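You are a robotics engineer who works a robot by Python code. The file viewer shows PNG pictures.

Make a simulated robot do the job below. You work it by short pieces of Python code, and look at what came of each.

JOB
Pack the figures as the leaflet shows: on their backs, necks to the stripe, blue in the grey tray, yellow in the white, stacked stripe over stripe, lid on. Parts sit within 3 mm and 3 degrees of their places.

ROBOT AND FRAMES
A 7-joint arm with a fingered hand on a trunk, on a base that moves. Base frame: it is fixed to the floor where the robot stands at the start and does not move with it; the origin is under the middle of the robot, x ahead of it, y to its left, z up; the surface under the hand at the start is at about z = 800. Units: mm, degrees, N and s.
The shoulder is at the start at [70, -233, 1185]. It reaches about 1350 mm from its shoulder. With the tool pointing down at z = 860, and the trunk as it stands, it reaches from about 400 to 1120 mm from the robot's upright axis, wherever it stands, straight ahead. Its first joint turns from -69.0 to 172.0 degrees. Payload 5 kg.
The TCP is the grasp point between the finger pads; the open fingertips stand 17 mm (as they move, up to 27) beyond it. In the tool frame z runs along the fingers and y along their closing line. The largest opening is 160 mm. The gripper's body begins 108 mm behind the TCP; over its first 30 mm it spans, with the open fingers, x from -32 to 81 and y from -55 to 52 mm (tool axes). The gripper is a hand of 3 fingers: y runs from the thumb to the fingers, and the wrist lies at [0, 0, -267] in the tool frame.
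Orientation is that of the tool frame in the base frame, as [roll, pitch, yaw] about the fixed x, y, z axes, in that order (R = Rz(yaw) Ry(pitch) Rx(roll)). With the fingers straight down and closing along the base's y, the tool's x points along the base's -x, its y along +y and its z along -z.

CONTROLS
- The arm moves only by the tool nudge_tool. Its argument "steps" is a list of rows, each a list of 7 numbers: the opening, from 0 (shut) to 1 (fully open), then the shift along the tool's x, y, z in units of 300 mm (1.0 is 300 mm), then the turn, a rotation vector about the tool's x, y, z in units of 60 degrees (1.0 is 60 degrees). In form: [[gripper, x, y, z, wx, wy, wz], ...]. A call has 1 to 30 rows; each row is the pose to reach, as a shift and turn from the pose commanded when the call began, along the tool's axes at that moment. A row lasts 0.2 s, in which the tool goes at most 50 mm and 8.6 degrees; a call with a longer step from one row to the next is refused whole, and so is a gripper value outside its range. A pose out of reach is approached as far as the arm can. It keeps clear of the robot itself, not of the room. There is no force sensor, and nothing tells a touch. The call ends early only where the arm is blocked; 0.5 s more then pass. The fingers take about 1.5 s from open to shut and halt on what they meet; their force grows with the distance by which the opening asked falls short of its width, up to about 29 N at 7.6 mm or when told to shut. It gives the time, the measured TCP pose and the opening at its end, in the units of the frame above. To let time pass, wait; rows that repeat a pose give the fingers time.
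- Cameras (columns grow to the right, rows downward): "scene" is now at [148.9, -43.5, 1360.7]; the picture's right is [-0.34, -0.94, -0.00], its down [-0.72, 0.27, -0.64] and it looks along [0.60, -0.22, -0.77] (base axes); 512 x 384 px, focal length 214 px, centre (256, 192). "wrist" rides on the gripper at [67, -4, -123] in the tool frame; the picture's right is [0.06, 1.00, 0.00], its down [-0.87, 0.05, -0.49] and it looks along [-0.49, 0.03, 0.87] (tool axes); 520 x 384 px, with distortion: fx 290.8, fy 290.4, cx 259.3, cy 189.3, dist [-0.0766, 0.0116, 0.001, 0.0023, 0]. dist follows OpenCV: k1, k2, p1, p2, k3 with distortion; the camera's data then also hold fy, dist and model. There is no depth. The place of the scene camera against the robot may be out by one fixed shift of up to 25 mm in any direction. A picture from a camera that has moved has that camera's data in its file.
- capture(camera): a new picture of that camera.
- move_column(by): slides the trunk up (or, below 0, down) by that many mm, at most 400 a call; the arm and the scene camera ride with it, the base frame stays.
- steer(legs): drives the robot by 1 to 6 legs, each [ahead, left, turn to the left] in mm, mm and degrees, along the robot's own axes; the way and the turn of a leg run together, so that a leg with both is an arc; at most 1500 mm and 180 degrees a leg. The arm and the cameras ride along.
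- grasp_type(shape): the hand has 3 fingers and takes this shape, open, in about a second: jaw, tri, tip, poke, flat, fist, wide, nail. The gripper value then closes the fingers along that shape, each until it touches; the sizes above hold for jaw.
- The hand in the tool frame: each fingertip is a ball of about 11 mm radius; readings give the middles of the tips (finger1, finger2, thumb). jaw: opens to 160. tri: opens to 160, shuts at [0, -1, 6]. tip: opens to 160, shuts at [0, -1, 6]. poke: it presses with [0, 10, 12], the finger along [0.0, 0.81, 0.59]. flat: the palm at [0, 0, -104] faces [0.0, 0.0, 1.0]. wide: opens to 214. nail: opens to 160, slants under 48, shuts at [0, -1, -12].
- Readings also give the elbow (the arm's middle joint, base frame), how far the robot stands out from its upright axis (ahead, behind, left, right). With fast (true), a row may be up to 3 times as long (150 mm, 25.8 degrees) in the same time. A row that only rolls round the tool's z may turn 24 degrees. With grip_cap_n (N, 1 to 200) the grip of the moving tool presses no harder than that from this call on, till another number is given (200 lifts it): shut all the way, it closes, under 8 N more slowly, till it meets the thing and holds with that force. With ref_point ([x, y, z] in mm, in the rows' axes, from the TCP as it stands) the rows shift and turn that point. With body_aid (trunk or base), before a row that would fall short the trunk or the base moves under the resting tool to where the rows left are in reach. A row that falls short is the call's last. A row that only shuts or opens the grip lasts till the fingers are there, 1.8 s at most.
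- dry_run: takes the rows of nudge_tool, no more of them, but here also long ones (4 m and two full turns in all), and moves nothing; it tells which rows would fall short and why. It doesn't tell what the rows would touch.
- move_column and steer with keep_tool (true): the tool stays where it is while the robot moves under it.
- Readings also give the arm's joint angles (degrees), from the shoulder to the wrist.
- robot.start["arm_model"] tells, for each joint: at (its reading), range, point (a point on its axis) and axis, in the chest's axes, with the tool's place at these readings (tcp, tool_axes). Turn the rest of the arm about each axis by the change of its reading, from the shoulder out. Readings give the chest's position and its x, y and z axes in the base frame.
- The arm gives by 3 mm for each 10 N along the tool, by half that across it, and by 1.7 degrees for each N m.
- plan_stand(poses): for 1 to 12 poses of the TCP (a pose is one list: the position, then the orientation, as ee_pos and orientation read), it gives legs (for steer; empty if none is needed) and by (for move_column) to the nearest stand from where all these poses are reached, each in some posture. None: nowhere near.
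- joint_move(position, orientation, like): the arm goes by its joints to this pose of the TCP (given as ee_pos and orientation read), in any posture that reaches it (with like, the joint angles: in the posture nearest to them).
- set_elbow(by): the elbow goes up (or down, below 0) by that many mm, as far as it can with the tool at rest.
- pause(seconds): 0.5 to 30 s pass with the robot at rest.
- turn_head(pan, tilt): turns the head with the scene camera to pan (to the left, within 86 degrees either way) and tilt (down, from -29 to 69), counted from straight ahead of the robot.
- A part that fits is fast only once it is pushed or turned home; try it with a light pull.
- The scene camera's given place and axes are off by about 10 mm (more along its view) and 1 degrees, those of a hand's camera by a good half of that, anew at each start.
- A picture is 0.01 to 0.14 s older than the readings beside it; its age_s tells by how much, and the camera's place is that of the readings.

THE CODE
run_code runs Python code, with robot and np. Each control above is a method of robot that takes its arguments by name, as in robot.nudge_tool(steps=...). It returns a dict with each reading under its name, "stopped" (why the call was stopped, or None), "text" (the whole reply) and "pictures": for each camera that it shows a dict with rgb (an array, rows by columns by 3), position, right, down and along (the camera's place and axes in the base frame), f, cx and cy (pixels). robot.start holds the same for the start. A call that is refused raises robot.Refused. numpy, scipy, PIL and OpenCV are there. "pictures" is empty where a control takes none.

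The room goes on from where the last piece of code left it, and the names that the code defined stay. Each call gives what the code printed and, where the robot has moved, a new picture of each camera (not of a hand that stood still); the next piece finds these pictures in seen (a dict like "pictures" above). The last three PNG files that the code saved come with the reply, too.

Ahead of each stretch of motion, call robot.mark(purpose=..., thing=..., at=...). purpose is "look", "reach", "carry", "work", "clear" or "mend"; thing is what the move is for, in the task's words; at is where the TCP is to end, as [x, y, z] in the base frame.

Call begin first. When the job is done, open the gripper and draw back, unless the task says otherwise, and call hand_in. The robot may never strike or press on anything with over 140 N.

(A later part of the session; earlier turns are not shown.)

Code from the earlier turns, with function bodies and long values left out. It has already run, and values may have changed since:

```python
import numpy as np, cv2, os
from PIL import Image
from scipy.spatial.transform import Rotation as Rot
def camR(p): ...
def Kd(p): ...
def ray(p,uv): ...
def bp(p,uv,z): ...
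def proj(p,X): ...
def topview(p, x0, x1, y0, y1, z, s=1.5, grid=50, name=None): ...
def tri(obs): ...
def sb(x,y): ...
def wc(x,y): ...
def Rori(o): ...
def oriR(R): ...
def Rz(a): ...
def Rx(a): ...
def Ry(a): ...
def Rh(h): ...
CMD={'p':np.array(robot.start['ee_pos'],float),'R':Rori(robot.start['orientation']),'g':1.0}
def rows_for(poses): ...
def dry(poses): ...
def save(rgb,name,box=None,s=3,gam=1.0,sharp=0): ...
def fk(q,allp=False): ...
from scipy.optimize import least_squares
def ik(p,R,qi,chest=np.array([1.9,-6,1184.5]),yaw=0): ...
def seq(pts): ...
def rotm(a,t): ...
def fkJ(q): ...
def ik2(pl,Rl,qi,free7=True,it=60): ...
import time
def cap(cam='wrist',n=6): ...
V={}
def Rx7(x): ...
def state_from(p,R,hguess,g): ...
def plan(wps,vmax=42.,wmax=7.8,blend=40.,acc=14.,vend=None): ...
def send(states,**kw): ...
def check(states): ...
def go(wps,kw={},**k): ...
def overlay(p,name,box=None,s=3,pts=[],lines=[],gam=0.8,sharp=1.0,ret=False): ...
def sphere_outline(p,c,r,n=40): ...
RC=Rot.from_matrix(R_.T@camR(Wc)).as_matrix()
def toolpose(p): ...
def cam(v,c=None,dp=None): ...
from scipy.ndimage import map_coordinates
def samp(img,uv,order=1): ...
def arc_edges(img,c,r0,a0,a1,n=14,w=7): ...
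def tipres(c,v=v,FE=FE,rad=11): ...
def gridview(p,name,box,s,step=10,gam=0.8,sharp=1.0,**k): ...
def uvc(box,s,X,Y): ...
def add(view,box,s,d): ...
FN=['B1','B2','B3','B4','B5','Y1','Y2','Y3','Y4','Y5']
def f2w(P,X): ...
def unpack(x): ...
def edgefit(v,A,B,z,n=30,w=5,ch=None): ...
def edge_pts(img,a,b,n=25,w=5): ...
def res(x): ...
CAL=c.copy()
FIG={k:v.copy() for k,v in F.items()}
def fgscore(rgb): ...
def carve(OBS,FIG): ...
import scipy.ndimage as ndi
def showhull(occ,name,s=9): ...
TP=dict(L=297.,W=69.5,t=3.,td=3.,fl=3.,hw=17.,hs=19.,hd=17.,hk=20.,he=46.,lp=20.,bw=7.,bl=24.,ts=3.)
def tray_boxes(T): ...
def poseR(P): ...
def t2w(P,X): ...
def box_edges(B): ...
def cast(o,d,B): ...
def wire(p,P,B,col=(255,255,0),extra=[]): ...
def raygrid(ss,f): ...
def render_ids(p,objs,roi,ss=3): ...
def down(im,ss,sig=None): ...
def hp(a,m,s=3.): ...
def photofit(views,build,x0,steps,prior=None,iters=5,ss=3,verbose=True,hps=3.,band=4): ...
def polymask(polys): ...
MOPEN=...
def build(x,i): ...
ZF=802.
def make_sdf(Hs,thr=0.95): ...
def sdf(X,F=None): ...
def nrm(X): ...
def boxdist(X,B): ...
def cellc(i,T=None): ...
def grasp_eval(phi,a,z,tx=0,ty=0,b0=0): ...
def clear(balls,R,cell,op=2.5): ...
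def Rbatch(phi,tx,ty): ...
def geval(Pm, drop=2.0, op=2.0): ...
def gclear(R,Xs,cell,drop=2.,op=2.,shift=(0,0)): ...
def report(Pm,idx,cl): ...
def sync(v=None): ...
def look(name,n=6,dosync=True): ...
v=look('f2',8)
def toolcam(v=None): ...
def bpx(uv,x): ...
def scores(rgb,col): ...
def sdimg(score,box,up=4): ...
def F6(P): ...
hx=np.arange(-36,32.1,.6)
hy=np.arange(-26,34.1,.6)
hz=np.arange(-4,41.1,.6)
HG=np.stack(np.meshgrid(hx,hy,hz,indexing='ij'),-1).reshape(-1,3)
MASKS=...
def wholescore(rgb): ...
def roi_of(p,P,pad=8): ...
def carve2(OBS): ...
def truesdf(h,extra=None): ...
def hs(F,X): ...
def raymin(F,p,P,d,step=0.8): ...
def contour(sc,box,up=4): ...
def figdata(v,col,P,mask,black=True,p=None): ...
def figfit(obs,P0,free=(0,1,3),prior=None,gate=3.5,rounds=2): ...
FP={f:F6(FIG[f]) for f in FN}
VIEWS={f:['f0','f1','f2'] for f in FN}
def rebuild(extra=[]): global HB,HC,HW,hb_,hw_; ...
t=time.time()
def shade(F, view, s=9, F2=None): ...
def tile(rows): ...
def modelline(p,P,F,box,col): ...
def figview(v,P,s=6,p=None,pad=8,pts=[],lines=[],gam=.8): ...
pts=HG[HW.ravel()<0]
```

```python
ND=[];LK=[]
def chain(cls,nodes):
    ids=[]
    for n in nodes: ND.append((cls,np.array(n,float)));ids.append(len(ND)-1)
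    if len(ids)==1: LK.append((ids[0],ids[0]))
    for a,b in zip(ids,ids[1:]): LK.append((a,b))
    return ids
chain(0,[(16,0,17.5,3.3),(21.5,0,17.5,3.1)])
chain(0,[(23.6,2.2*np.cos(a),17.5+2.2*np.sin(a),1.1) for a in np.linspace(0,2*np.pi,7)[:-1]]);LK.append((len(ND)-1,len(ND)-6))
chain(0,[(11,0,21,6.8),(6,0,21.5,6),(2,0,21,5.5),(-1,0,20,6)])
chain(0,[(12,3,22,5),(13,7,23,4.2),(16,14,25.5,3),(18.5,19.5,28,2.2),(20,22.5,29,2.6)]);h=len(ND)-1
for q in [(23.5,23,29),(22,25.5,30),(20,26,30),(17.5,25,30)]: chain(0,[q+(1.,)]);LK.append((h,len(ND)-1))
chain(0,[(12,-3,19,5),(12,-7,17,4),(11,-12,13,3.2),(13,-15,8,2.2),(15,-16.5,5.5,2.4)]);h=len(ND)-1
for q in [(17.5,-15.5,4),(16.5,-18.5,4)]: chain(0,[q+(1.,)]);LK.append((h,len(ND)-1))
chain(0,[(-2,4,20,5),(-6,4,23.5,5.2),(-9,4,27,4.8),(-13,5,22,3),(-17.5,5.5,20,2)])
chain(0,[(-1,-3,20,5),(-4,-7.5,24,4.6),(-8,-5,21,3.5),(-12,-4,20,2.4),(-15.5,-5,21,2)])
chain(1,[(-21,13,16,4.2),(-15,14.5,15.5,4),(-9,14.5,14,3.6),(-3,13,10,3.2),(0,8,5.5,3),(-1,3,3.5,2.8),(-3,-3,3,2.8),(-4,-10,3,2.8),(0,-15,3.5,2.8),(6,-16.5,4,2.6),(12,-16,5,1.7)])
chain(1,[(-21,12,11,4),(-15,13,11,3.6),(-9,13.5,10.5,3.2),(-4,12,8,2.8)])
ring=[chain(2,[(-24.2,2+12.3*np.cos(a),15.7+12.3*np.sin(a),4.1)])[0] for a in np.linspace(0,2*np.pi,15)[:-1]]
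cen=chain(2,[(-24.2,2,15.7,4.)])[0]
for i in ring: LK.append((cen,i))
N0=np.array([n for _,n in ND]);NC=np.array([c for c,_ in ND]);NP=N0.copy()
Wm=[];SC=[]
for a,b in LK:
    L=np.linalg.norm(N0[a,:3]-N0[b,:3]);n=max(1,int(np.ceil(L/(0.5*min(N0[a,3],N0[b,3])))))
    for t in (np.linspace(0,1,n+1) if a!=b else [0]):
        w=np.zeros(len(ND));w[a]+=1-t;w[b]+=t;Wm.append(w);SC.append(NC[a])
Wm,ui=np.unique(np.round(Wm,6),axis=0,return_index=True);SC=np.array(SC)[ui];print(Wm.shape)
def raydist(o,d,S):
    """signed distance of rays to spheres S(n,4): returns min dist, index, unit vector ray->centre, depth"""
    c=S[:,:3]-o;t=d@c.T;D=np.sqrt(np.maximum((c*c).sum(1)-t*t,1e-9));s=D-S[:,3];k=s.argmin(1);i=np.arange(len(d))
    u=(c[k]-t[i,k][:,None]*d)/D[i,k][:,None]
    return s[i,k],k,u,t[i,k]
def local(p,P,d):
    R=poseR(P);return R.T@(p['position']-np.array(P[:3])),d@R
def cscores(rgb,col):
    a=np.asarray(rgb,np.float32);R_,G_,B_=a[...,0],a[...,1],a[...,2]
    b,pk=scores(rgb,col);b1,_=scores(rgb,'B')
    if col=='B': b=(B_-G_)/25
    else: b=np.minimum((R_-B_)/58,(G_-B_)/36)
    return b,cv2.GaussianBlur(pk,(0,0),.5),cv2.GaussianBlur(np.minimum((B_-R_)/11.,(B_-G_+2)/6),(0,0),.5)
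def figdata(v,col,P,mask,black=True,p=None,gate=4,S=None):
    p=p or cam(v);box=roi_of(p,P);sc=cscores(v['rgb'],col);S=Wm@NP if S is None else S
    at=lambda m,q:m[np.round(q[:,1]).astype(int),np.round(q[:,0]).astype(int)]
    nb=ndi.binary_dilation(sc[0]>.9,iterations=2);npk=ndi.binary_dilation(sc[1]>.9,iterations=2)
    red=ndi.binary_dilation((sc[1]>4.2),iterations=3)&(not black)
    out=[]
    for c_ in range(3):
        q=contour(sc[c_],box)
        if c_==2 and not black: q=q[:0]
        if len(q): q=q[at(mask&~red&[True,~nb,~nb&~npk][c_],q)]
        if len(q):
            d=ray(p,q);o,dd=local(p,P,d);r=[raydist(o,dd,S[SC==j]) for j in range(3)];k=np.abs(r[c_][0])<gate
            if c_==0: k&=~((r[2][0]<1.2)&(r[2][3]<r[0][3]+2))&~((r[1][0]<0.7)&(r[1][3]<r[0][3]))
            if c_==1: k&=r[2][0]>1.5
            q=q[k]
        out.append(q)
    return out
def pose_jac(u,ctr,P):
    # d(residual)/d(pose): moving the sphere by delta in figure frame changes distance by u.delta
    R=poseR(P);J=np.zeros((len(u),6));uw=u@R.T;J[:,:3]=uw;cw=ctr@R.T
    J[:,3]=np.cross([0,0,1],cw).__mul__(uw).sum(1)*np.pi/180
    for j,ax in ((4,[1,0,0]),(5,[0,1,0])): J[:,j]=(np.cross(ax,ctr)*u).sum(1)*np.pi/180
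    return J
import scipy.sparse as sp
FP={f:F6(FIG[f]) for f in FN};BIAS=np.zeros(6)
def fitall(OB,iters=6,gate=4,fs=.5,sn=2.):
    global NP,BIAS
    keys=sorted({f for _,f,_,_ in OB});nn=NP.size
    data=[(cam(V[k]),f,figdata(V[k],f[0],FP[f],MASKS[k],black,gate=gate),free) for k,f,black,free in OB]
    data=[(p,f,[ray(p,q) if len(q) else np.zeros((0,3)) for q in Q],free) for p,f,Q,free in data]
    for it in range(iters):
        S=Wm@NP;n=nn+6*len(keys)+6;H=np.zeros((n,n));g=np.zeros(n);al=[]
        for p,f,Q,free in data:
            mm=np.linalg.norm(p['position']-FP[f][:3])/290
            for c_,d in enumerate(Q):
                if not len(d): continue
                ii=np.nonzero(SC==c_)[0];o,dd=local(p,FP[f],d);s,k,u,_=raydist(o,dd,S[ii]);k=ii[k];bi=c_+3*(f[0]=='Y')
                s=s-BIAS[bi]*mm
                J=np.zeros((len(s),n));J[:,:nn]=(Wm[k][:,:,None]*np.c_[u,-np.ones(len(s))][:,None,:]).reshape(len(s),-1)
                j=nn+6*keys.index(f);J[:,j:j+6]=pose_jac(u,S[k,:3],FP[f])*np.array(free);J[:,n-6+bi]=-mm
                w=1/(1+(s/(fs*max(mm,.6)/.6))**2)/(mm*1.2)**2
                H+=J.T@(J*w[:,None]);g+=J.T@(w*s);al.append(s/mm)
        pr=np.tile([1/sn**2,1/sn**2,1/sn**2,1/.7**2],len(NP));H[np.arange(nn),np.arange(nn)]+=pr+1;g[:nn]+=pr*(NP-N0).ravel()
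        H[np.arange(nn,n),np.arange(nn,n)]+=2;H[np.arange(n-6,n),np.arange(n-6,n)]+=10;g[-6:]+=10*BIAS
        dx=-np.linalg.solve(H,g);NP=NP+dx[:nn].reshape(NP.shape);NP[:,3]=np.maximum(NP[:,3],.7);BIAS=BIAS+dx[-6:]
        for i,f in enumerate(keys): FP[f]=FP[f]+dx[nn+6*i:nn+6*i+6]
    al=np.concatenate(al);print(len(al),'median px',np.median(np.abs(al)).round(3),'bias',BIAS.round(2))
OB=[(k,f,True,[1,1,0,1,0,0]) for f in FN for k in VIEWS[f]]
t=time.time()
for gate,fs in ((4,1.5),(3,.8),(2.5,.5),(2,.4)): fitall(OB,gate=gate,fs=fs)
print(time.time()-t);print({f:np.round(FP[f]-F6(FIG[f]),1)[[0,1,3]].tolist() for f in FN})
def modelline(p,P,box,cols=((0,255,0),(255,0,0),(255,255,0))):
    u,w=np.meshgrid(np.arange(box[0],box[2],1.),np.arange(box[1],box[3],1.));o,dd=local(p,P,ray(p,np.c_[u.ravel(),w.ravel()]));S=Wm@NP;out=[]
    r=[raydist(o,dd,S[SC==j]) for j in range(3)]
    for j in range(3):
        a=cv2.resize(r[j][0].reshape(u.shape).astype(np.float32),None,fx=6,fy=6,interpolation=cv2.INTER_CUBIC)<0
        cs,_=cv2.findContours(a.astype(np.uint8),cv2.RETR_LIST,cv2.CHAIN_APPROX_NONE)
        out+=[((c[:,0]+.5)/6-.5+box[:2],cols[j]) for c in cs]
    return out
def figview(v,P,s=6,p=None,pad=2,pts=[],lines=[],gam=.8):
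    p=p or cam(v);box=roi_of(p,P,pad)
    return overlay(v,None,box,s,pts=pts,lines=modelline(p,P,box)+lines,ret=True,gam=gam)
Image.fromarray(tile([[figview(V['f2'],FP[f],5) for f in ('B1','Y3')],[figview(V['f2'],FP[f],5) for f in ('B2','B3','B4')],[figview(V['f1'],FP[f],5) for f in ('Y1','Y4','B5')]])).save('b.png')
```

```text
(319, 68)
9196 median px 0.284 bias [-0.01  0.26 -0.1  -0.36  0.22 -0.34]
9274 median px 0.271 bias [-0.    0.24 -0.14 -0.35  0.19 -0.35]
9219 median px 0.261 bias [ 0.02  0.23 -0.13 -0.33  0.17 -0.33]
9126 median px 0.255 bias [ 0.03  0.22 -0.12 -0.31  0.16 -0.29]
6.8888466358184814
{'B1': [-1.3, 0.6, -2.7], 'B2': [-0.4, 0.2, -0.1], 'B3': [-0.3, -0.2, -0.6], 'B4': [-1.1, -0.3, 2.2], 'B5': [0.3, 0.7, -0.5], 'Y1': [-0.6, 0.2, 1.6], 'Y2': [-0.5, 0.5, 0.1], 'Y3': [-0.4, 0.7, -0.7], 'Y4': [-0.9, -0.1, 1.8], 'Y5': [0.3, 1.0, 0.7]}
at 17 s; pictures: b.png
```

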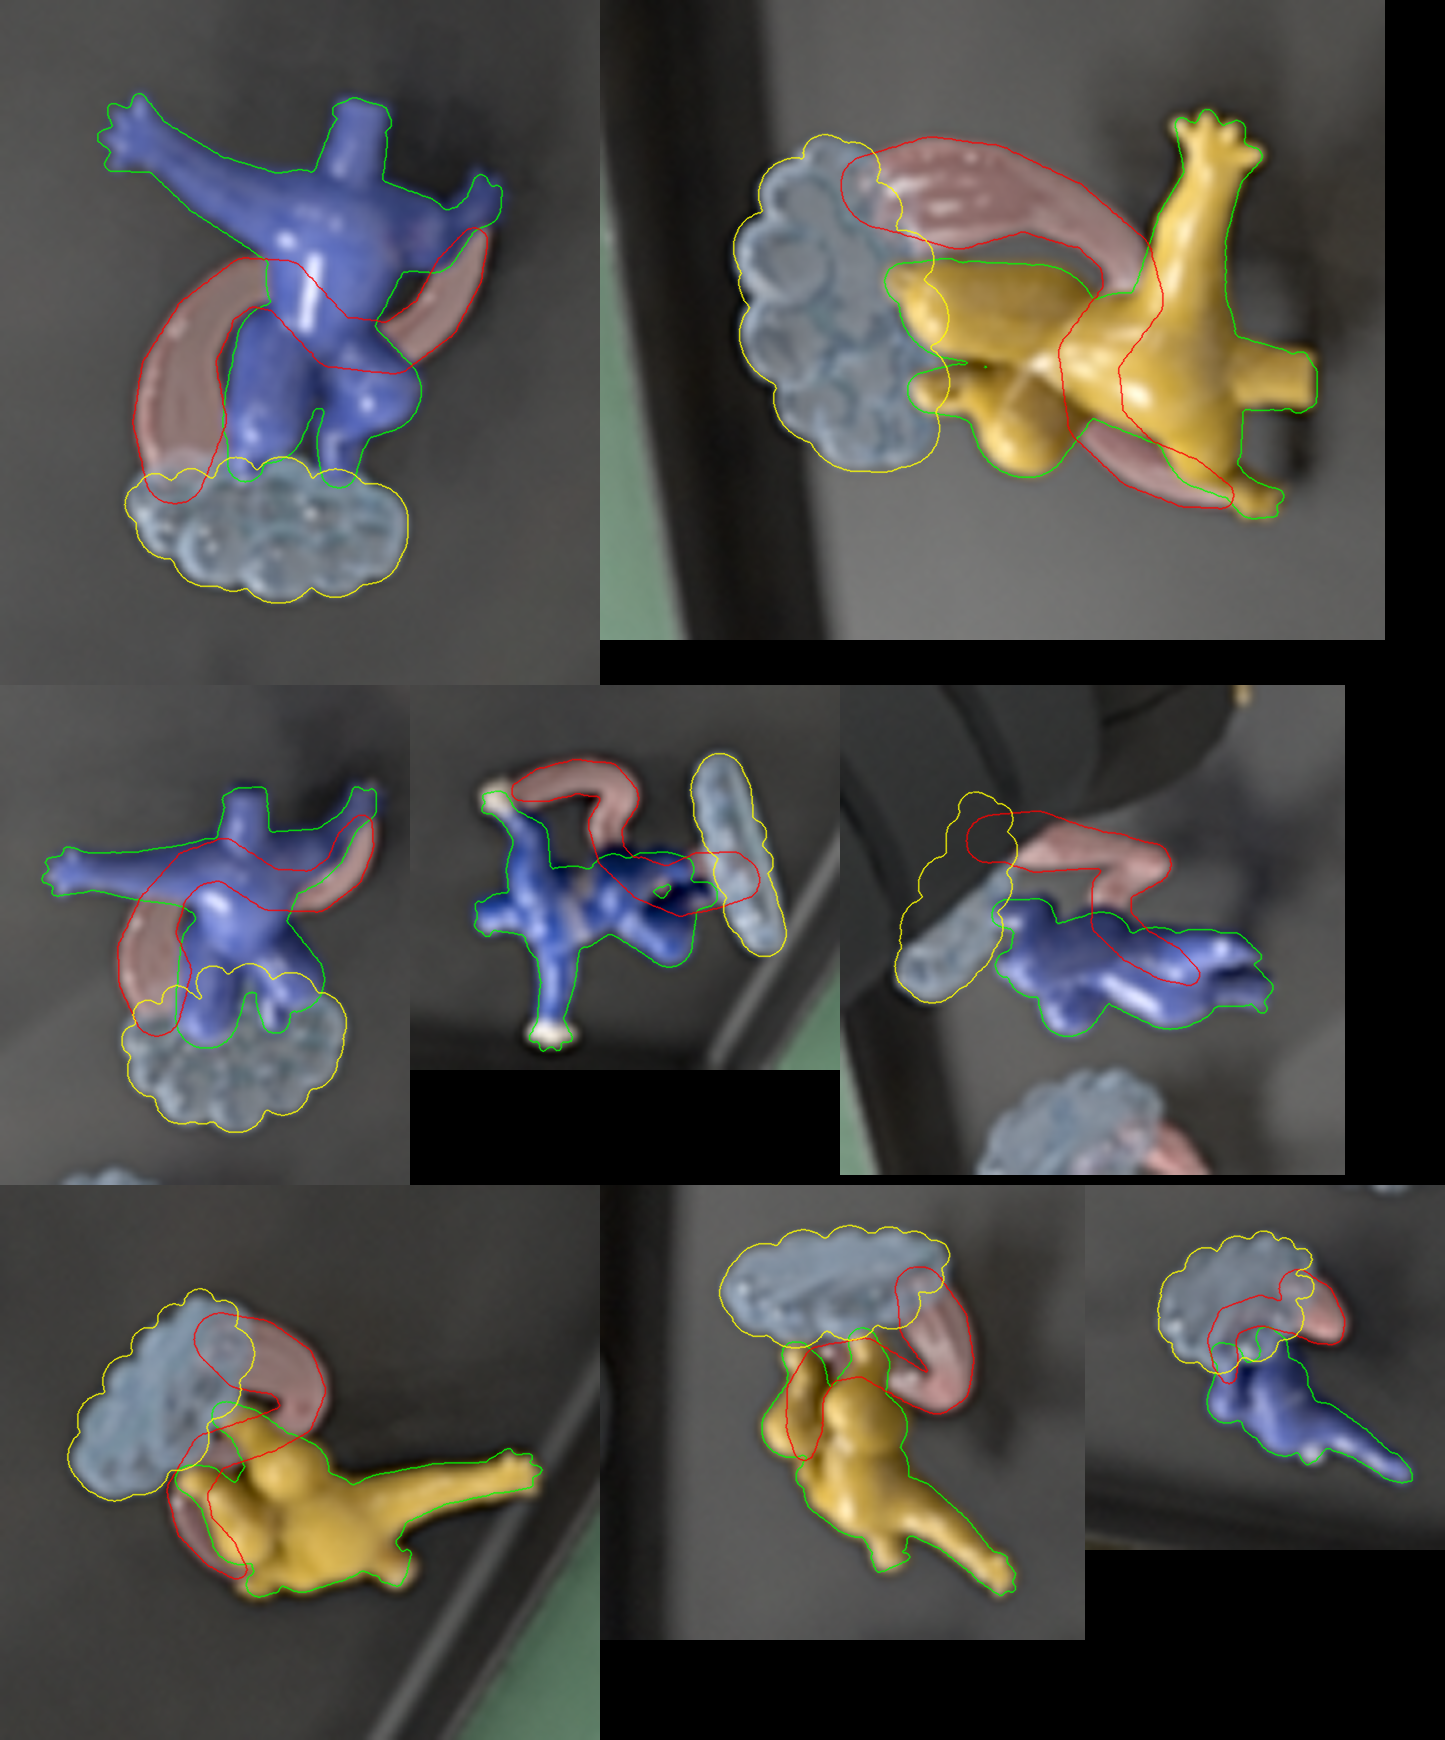

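```python
def model_report():
    S=Wm@NP
    print('min',np.round((S[:,:3]-S[:,3:]).min(0),1),'max',np.round((S[:,:3]+S[:,3:]).max(0),1))
    rg=NP[ring];A=np.c_[np.ones(len(rg)),rg[:,1]-2,rg[:,2]-15.7];k=np.linalg.lstsq(A,rg[:,0],rcond=None)[0]
    print('disc x0 %.2f yaw %.2f pitch %.2f'%(k[0],-np.degrees(k[1]),np.degrees(k[2])),'centre',np.round(rg.mean(0),1))
    for j in range(3):
        s=S[SC==j];i=np.argmin(s[:,2]-s[:,3]);print('lowest',j,np.round(s[i],1),round(s[i,2]-s[i,3],1))
    print('neck',np.round(NP[:2],1).tolist(),np.round(NP[2:8].mean(0),1))
model_report();print(np.round(NP[ring],1).tolist())
def sphsdf(X,S):
    out=np.full(len(X),99.,np.float32)
    for s in S: out=np.minimum(out,np.linalg.norm(X-s[:3].astype(np.float32),axis=1)-s[3])
    return out
S=Wm@NP;HG32=HG.astype(np.float32);sh_=(len(hx),len(hy),len(hz))
HB=sphsdf(HG32,S[SC==0]).reshape(sh_);HW=np.minimum(HB,sphsdf(HG32,S[SC>0]).reshape(sh_))
Image.fromarray(tile([[shade(HW,'top',F2=HB),shade(HW,'bottom',F2=HB)],[shade(HW,'side',F2=HB),shade(HW,'end',F2=HB)],[shade(HW,'side2',F2=HB),shade(HW,'end2',F2=HB)]])).save('a.png')
```

```text
min [-29.4 -18.7  -1.4] max [25.8 25.8 31.8]
disc x0 -24.79 yaw 2.09 pitch 3.56 centre [-24.8   1.9  15.4   3.8]
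lowest 0 [ 14.8 -16.3   5.9   2.1] 3.8
lowest 1 [0.1 4.1 1.8 3.1] -1.4
lowest 2 [-25.6   5.5   2.5   2.8] -0.2
neck [[16.5, 0.3, 17.7, 3.9], [21.3, 0.0, 16.6, 3.2]] [24.4 -0.2 17.6  0.8]
[[-25.0, 16.2, 15.8, 2.4], [-23.9, 12.6, 22.1, 4.1], [-24.2, 8.1, 26.6, 4.1], [-24.9, 5.0, 26.8, 3.4], [-24.0, 0.0, 27.2, 4.6], [-24.1, -6.7, 24.2, 4.1], [-24.3, -10.4, 18.7, 4.5], [-24.2, -10.9, 15.0, 4.9], [-24.4, -11.4, 11.2, 4.8], [-25.1, -7.3, 5.9, 4.3], [-25.2, -0.5, 3.9, 4.0], [-25.6, 5.5, 2.5, 2.8], [-26.3, 11.0, 6.1, 2.5], [-26.1, 15.3, 9.4, 2.3]]
at 17 s; pictures: a.png
```

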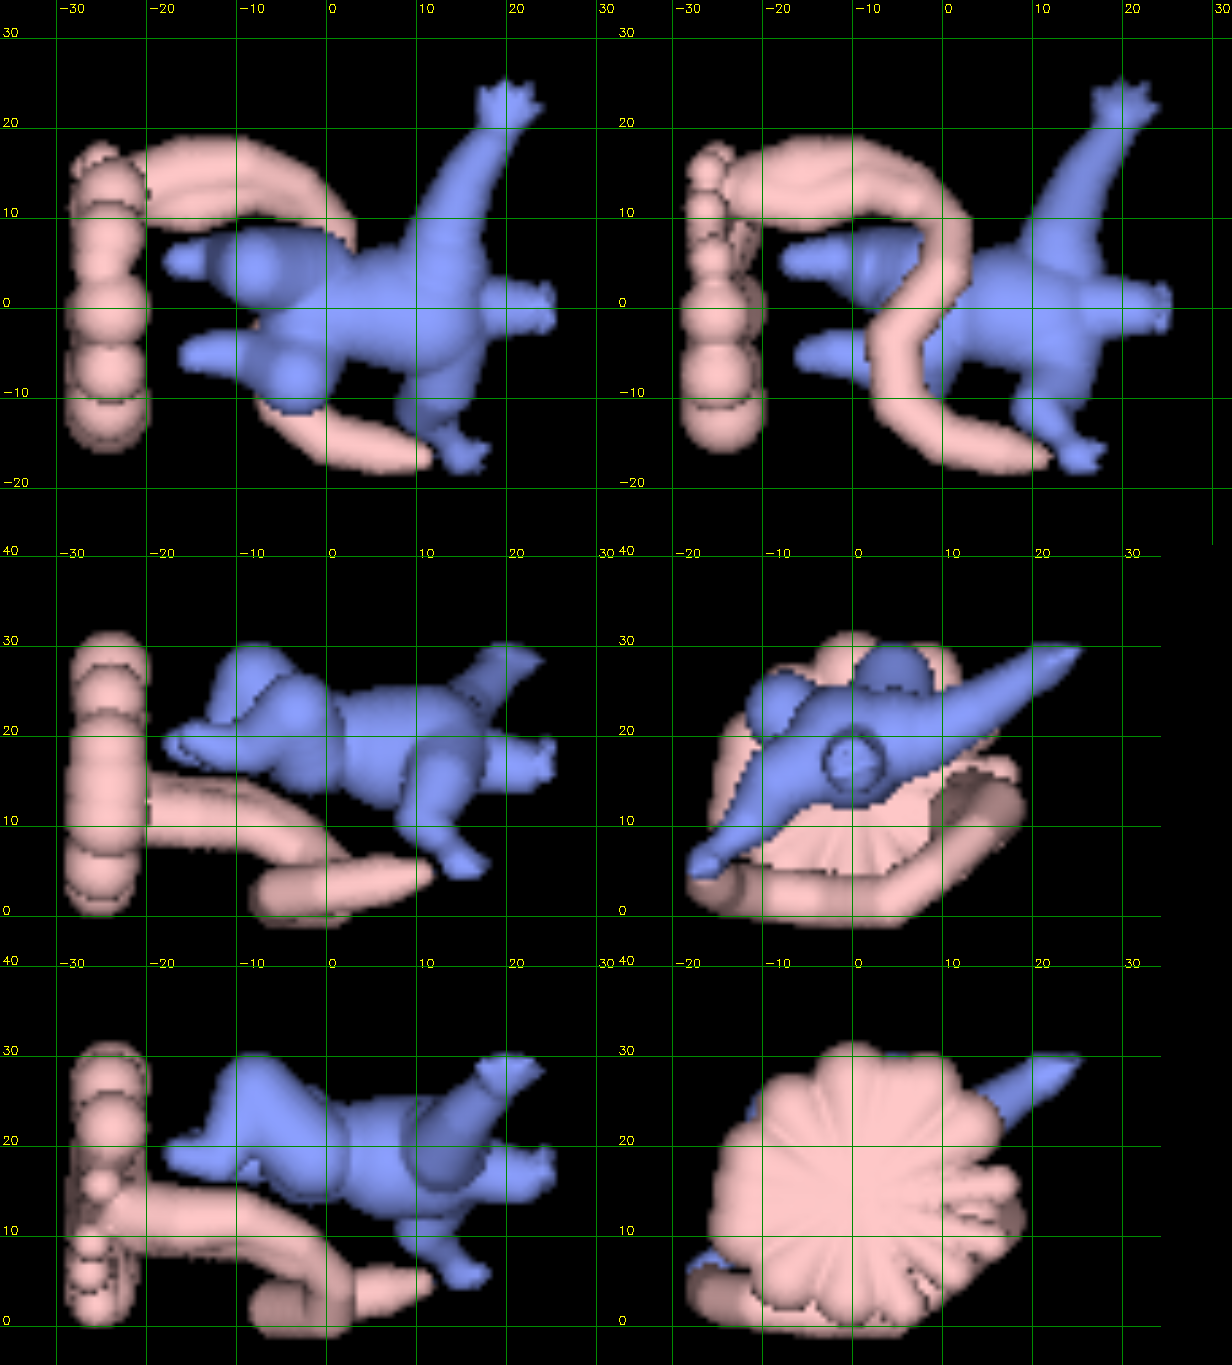

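```python
RT,RF=11.8,10.8
def figdist(X):
    S=Wm@NP;X=np.atleast_2d(X);d=np.linalg.norm(X[:,None]-S[None,:,:3],axis=2)-S[:,3];k=d.argmin(1);dm=d.min(1)
    n=(X-S[k,:3]);n/=np.linalg.norm(n,axis=1,keepdims=True)
    # flat underside of the base
    rho=np.hypot(X[:,1]-1.5,X[:,2]-15.4);xf=-28.7+0.03*(X[:,2]-15.4);e=np.maximum(rho-12.5,0);df=np.hypot(xf-X[:,0],e)
    u=(X[:,0]<xf)&(df<dm);dm[u]=df[u];n[u]=np.c_[X[:,0]-xf,e*(X[:,1]-1.5)/rho,e*(X[:,2]-15.4)/rho][u]/df[u,None]
    return dm,n
def touch(X0,d,r):
    for s in np.arange(0,45,.05):
        dm,n=figdist(X0+d*s)
        if dm[0]<=r: return X0+d*s,n[0]
    return None,None
def make_grasp(phi,thumb_yz,tx=0,ty=0,verbose=True):
    R=Rx7([0,0,0,phi,tx,ty]);ex,ey,ez=R.T
    Xt,nt=touch(np.array([33,*thumb_yz])-ey*15,ey,RT)
    fs=[touch(Xt+ex*xo+ez*1.3+ey*95,-ey,RF) for xo in (15,-15)]
    ds=[np.inf if f[0] is None else (f[0]-Xt)@ey for f in fs];ds=[-np.inf if not np.isfinite(d) else d for d in ds]
    D=max(ds);w=D-RT-RF
    tcp=Xt+ey*(RT+w/2)-ez*4.9
    balls=np.array([Xt+ex*15+ez*1.3+ey*D,Xt-ex*15+ez*1.3+ey*D,Xt])
    if verbose: print('phi',phi,'w %.1f'%w,'gaps',np.round(D-np.array(ds),1),'balls',np.round(balls,1).tolist(),'nt',np.round(nt,2),'nf',[None if f[0] is None else np.round(f[1],2).tolist() for f in fs])
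    return dict(R=R,tcp=tcp,w=w,balls=balls,phi=phi,tx=tx,ty=ty)
FC=np.array([-1.8,3.0,-0.5])
def ball_clear(balls,cell,lift=0,shift=(0,0)):
    B=[b for b in tray_boxes(TP)]
    return np.round(boxdist(balls-FC+cellc(cell)+[shift[0],shift[1],lift],B)-[11,11,12],1)
G0=make_grasp(78,(10,26));print([ball_clear(G0['balls'],0,l) for l in (0,2,3,4)])
G0=make_grasp(78,(12,26));print([ball_clear(G0['balls'],0,l) for l in (0,2,3,4)])
G0=make_grasp(78,(14,26));print([ball_clear(G0['balls'],0,l) for l in (0,2,3,4)])
GM=make_grasp(89,(0,23));print([ball_clear(GM['balls'],2,l) for l in (0,2,3,4,5)])
G4=make_grasp(101,(0.5,23));print([ball_clear(G4['balls'],4,l) for l in (0,2,3,4,5)])
```

```text
phi 78 w 45.3 gaps [ 0. inf] balls [[-39.2, 10.0, 24.7], [-32.9, 39.4, 24.7], [30.4, 10.6, 26.0]] nt [ 0.89 -0.46  0.04] nf [[-1.0, 0.01, 0.01], None]
[array([-0.6, -1.3, -2. ]), array([1.2, 0.7, 0. ]), array([2.2, 1.7, 1. ]), array([3.2, 2.7, 2. ])]
phi 78 w 46.1 gaps [ 0. inf] balls [[-39.1, 12.0, 24.7], [-32.8, 41.3, 24.7], [31.2, 12.4, 26.0]] nt [ 0.88 -0.48 -0.05] nf [[-0.99, 0.11, 0.09], None]
[array([-0.7, -1.3, -2. ]), array([1.2, 0.7, 0. ]), array([2.2, 1.7, 1. ]), array([3.1, 2.7, 2. ])]
phi 78 w 47.1 gaps [ 0. inf] balls [[-38.8, 13.9, 24.7], [-32.5, 43.3, 24.7], [32.5, 14.1, 26.0]] nt [ 0.72 -0.66 -0.21] nf [[-0.96, 0.22, 0.17], None]
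[array([-0.8, -1.3, -2. ]), array([1.1, 0.7, 0. ]), array([2.1, 1.7, 1. ]), array([3.1, 2.7, 2. ])]
phi 89 w 53.3 gaps [0.4 0. ] balls [[-39.2, -13.7, 21.7], [-38.7, 16.3, 21.7], [36.9, -0.1, 23.0]] nt [0.94 0.1  0.31] nf [[-0.95, -0.22, 0.2], [-0.94, 0.3, 0.13]]
[array([-3.4, -3.6, -3.4]), array([-1.6, -1.8, -1.7]), array([-0.6, -0.8, -0.9]), array([0.3, 0.1, 0.1]), array([1.3, 1.1, 1. ])]
phi 101 w 51.9 gaps [inf  0.] balls [[-33.5, -27.7, 21.7], [-39.3, 1.7, 21.7], [36.7, 1.2, 23.0]] nt [0.93 0.2  0.32] nf [None, [-1.0, 0.0, 0.0]]
[array([-4.3, -3.3, -3.6]), array([-2.3, -1.5, -1.8]), array([-1.3, -0.6, -0.9]), array([-0.3,  0.3, -0. ]), array([0.7, 1.2, 0.9])]
at 17 s; pictures: none, as the robot has not moved
```

```python
G0=make_grasp(78,(9,26.5));print([ball_clear(G0['balls'],0,l) for l in (0,2,3,4)])
def gstate(P,G,hnear,g,up=0):
    R=poseR(P)@G['R'];p=t2w(P,G['tcp'])+[0,0,up]
    h=P[3]+G['phi'];h=h+360*np.round((hnear-h)/360)
    return state_from(p,R,h,g)
x=gstate(FP['B3'],G0,-110,0.42,30);print(x)
robot.mark(purpose='reach',thing='blue figure',at=[float(a) for a in x[:3]-[0,0,30]])
mid=(CMD['x']+x)/2;mid[2]=885
r=go([mid,x],blend=90)
v=look('f3',8)
p=cam(v);ln=[(sphere_outline(p,v['tp']+v['tR']@t,rr),(255,0,0)) for t,rr in zip(v['tips'],(RF,RF,RT))]
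overlay(v,'a.png',None,2.6,lines=ln+modelline(p,FP['B3'],roi_of(p,FP['B3'])),gam=0.65)
```

```text
phi 78 w 44.8 gaps [ 0. inf] balls [[-39.2, 9.0, 25.2], [-32.9, 38.4, 25.2], [29.8, 9.7, 26.5]] nt [ 0.85 -0.52  0.07] nf [[-1.0, 0.0, 0.0], None]
[array([-0.2, -0.8, -1.5]), array([1.7, 1.2, 0.5]), array([2.7, 2.2, 1.5]), array([3.7, 3.2, 2.5])]
[ 4.29877413e+02 -5.22958818e+02  8.63400000e+02 -1.19942311e+02
  0.00000000e+00  0.00000000e+00  4.20000000e-01]
t 19.0 cmd [ 4.2988e+02 -5.2296e+02  8.6340e+02 -1.1994e+02  0.0000e+00  0.0000e+00
  4.2000e-01] err [ 0.22  0.76  0.8  -0.46  0.1  -0.2 ] w 66.6 q [25.9, 116.8, -74.1, 69.0, -53.7, 37.3, 89.6]
f3 settled [428.24, -521.8, 864.7, -120.32, 0.08, -0.08] err [-1.64, 1.16, 1.3, -0.38, 0.08, -0.08] tips [[14.9, 44.4, 5.8], [-15.1, 43.1, 5.1], [-0.5, -45.1, 5.0]]
at 19 s; pictures: scene, wrist, a.png
```

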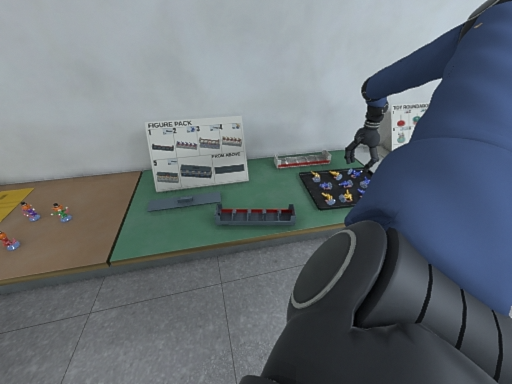

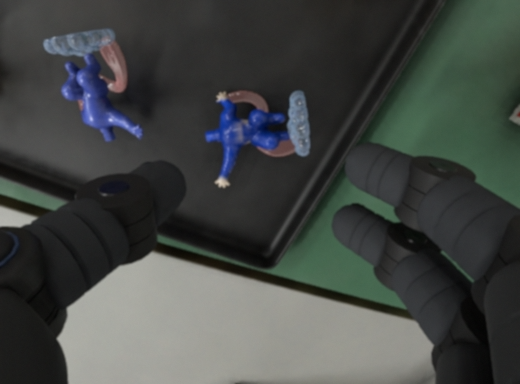

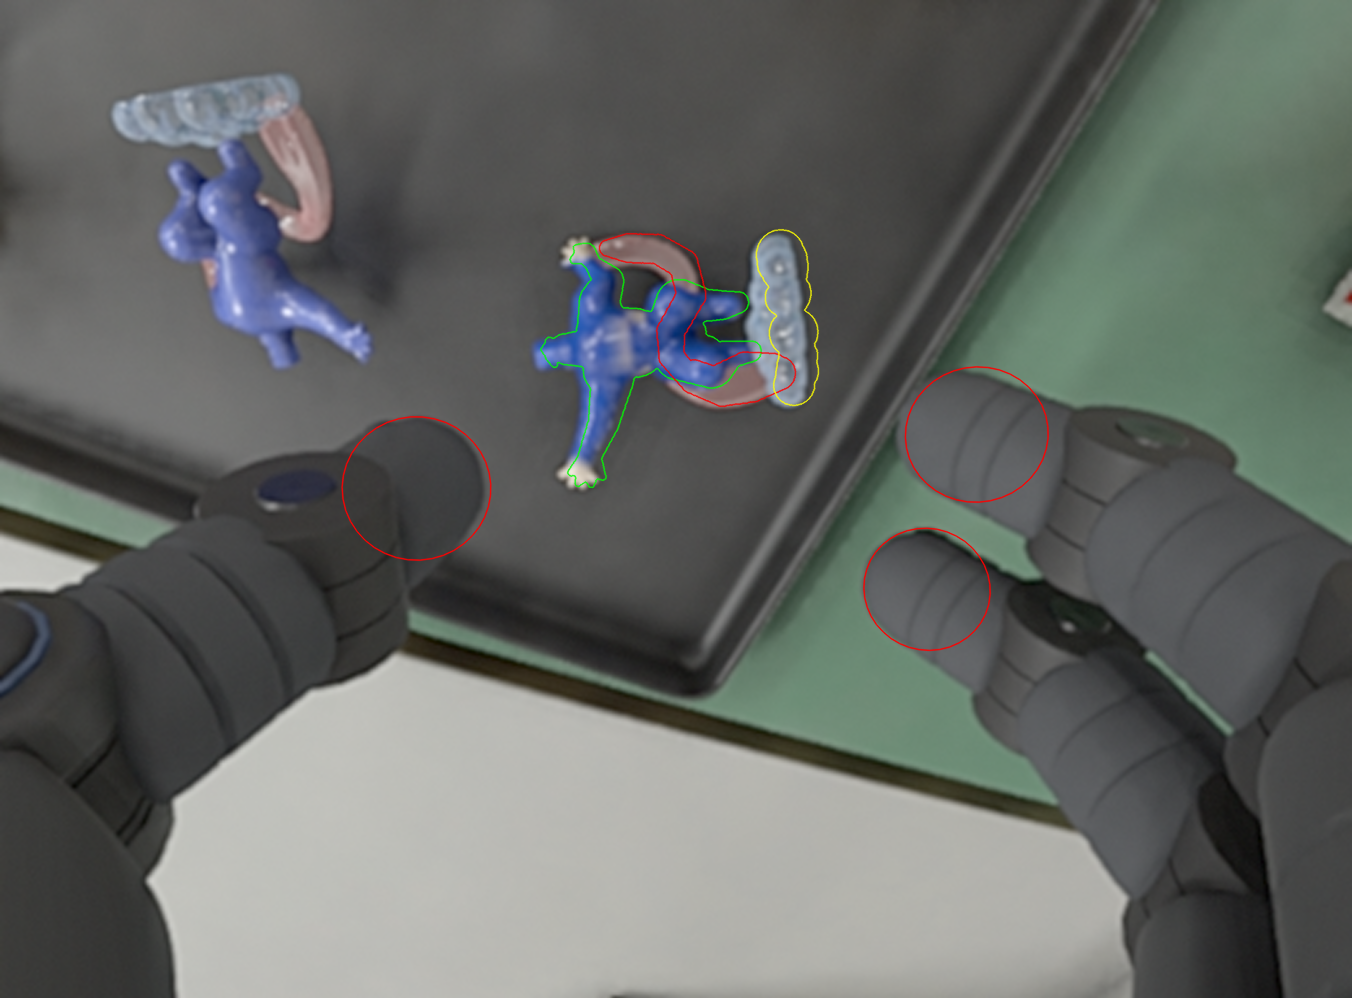

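```python
def finger_mask(v,tips=None,grow=3):
    """True where the fingers do not hide the view (capsule model of the fingers)"""
    tips=np.array(v['tips'] if tips is None else tips);p=toolcam();S=[]
    for j,t in enumerate(tips):
        sg=np.sign(t[1]);a=abs(t[1])
        sl=np.radians(np.interp(a,[11,44.5,89.5],[60,31,-12]) if j<2 else np.interp(a,[12,46,91.4],[48,20,-14]))
        hub=t+[0,sg*26.5*np.sin(sl),-26.5*np.cos(sl)];mid=np.array([t[0],sg*(np.interp(a,[11,44.5,89.5],[45,59,72]) if j<2 else np.interp(a,[12,46,91],[55,68,80])),-54]);base=np.array([t[0],sg*50,-95])
        r0=10.5 if j<2 else 11.5
        for A,B_,ra,rb in ((t,hub,r0,r0+1),(hub,hub,r0+4.3,r0+4.3),(hub,mid,r0+1.5,r0+3),(mid,base,r0+5,r0+6)):
            for q in np.linspace(0,1,9): S.append([*(A*(1-q)+B_*q),ra*(1-q)+rb*q])
    d=raygrid(1,p['f']).reshape(-1,3)[::1]@camR(p).T.astype(np.float32);S=np.array(S,np.float32);m=np.ones(len(d),bool);o=p['position'].astype(np.float32)
    for s in S:
        c=s[:3]-o;t=d@c;m&=~((c@c-t*t<s[3]**2)&(t>0))
    return ndi.binary_erosion(m.reshape(384,520),iterations=grow,border_value=1)
MASKS['f3']=finger_mask(V['f3'])
_cs=cscores
def cscores(rgb,col):
    b,pk,cl=_cs(rgb,col[0])
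    if col in('B3','Y5'):
        a=np.asarray(rgb,np.float32);wh=np.minimum((a.min(-1)-55)/45,(a[...,0]-a[...,2]+4)/8)*(a[...,0]-a[...,1]<17)*(a[...,1]-a[...,0]<4)
        b=np.maximum(b,wh*ndi.binary_dilation(b>1,iterations=11))
    return b,pk,cl
_fd=figdata
def figdata(v,col,P,mask,black=True,p=None,gate=4,S=None): return _fd(v,col,P,mask,black,p,gate,S)
def camjac(v):
    p0=cam(v);out=[];dp0=v.get('dp',np.zeros(6))
    for j in range(12):
        c=CAL.copy();dp=dp0.copy()
        if j<6: c[j]+=.01
        else: dp[j-6]+=.01
        p=cam(v,c,dp);out.append(np.r_[p['position']-p0['position'],Rot.from_matrix(camR(p)@camR(p0).T).as_rotvec()]/.01)
    return np.array(out).T
CAL0=CAL.copy();CALSD=np.array([.8,1.,1.,.25,.25,.25])
def fitall(OB,iters=6,gate=4,fs=.5,sn=2.,shape=True,sv=(.7,.08),wt=0.25):
    global NP,BIAS,CAL
    keys=sorted({o[1] for o in OB});vk=sorted({o[0] for o in OB});nn=NP.size
    data=[(k,f,figdata(V[k],f[:2],FP[f],MASKS[k],black,gate=gate),free) for k,f,black,free in OB]
    for it in range(iters):
        S=Wm@NP;i_f=nn;i_v=i_f+6*len(keys);i_c=i_v+6*len(vk);n=i_c+12;H=np.zeros((n,n));g=np.zeros(n);al=[]
        cams={k:(cam(V[k]),camjac(V[k])) for k in vk}
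        for kv,f,Q,free in data:
            p,CJ=cams[kv];mm=np.linalg.norm(p['position']-FP[f][:3])/290;R=poseR(FP[f])
            for c_,q in enumerate(Q):
                if not len(q): continue
                d=ray(p,q);ii=np.nonzero(SC==c_)[0];o,dd=local(p,FP[f],d);s,k,u,tt=raydist(o,dd,S[ii]);k=ii[k];bi=c_+3*(f[0]=='Y')
                s=s-BIAS[bi]*mm;uw=u@R.T
                Jc=-np.c_[uw,np.cross(tt[:,None]*d,uw)]@CJ
                jf=i_f+6*keys.index(f);jv=i_v+6*vk.index(kv)
                idx=np.r_[np.arange(nn),jf:jf+6,i_c:i_c+6,jv:jv+6,n-6+bi]
                J=np.c_[(Wm[k][:,:,None]*np.c_[u,-np.ones(len(s))][:,None,:]).reshape(len(s),-1)*shape,pose_jac(u,S[k,:3],FP[f])*np.array(free),Jc,-mm*np.ones(len(s))]
                w=wt/(1+(s/(fs*max(mm,.6)/.6))**2)/(mm*.6)**2
                H[np.ix_(idx,idx)]+=J.T@(J*w[:,None]);g[idx]+=J.T@(w*s);al.append(s/mm)
        def pri(i,sd,val): H[i,i]+=1/sd**2;g[i]+=val/sd**2
        a=np.arange(nn);pri(a,np.tile([sn,sn,sn,.7],len(NP)),(NP-N0).ravel()*shape);H[a,a]+=1
        a=np.arange(i_f,i_v);H[a,a]+=.05
        for j,k in enumerate(vk): pri(np.arange(6)+i_v+6*j,np.array([2,2,.7,.1,.1,.2] if k=='w0' else [sv[0]]*3+[sv[1]]*3),V[k].setdefault('dp',np.zeros(6)))
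        pri(np.arange(6)+i_c,CALSD,(CAL-CAL0)[:6]);pri(np.arange(n-6,n),.3,BIAS)
        dx=-np.linalg.solve(H,g);NP=NP+dx[:nn].reshape(NP.shape);NP[:,3]=np.maximum(NP[:,3],.7);BIAS=BIAS+dx[-6:];CAL=CAL+np.r_[dx[i_c:i_c+6],0]
        for i,f in enumerate(keys): FP[f]=FP[f]+dx[i_f+6*i:i_f+6*i+6]
        for j,k in enumerate(vk): V[k]['dp']=V[k]['dp']+dx[i_v+6*j:i_v+6*j+6]
    al=np.concatenate(al);print(len(al),'median px',np.median(np.abs(al)).round(3),'bias',BIAS.round(2),'CAL',CAL.round(2))
    return vk
OB=[(k,f,True,[1,1,0,1,0,0]) for f in FN for k in VIEWS[f]]+[('f3',f,True,[1,1,0,1,0,0]) for f in ('B3','B5')]
for gate,fs in ((4,1.5),(3,.8),(2.5,.5),(2,.4),(2,.4)): vk=fitall(OB,gate=gate,fs=fs)
print({k:np.round(V[k]['dp'],2).tolist() for k in vk},np.round(RC@CAL[:3],1));model_report()
v=V['f3'];p=cam(v,dp=np.zeros(6));ln=[(sphere_outline(p,v['tp']+v['tR']@t,rr),(255,0,0)) for t,rr in zip(v['tips'],(RF,RF,RT))];p=cam(v)
cs,_=cv2.findContours(MASKS['f3'].astype(np.uint8),cv2.RETR_LIST,cv2.CHAIN_APPROX_NONE)
overlay(v,'a.png',None,2.6,lines=ln+[(c[:,0],(0,255,255)) for c in cs],gam=0.65)
Image.fromarray(tile([[figview(V['f3'],FP[f],6) for f in ('B3','B5')],[figview(V['f1'],FP[f],6) for f in ('Y1','Y4')]])).save('b.png')
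```

```text
10805 median px 0.238 bias [ 0.01  0.29 -0.02 -0.29  0.31 -0.23] CAL [-2.3  -5.62 21.49  0.14  0.16 -0.27  0.19]
10806 median px 0.227 bias [ 0.02  0.28 -0.06 -0.28  0.29 -0.22] CAL [-2.35 -5.47 21.03  0.16  0.14 -0.28  0.19]
10746 median px 0.218 bias [ 0.03  0.28 -0.1  -0.26  0.29 -0.22] CAL [-2.4  -5.4  20.79  0.16  0.14 -0.28  0.19]
10658 median px 0.213 bias [ 0.03  0.27 -0.12 -0.25  0.28 -0.23] CAL [-2.43 -5.36 20.66  0.17  0.13 -0.28  0.19]
10642 median px 0.212 bias [ 0.03  0.27 -0.12 -0.26  0.28 -0.23] CAL [-2.42 -5.35 20.64  0.17  0.13 -0.29  0.19]
{'f0': [0.01, -0.31, -0.28, 0.05, -0.01, 0.0], 'f1': [-0.39, 0.0, 0.04, -0.05, 0.1, -0.03], 'f2': [-0.57, -0.14, 0.48, 0.0, -0.05, 0.01], 'f3': [1.11, 0.25, -0.37, 0.01, 0.01, -0.02], 'w0': [-1.31, 1.58, 0.06, 0.03, 0.01, 0.1]} [-5.6 -2.1 20.6]
min [-29.2 -18.9  -0.3] max [26.6 25.4 32.9]
disc x0 -24.74 yaw 1.90 pitch 2.82 centre [-24.7   1.9  16.3   3.5]
lowest 0 [ 17.1 -17.4   5.8   0.7] 5.1
lowest 1 [0.4 4.8 2.9 3. ] -0.1
lowest 2 [-25.    5.6   2.    2.4] -0.3
neck [[17.1, 0.4, 18.6, 3.8], [21.1, 0.1, 17.7, 3.0]] [24.3  0.  18.4  0.8]
at 19 s; pictures: a.png, b.png
```

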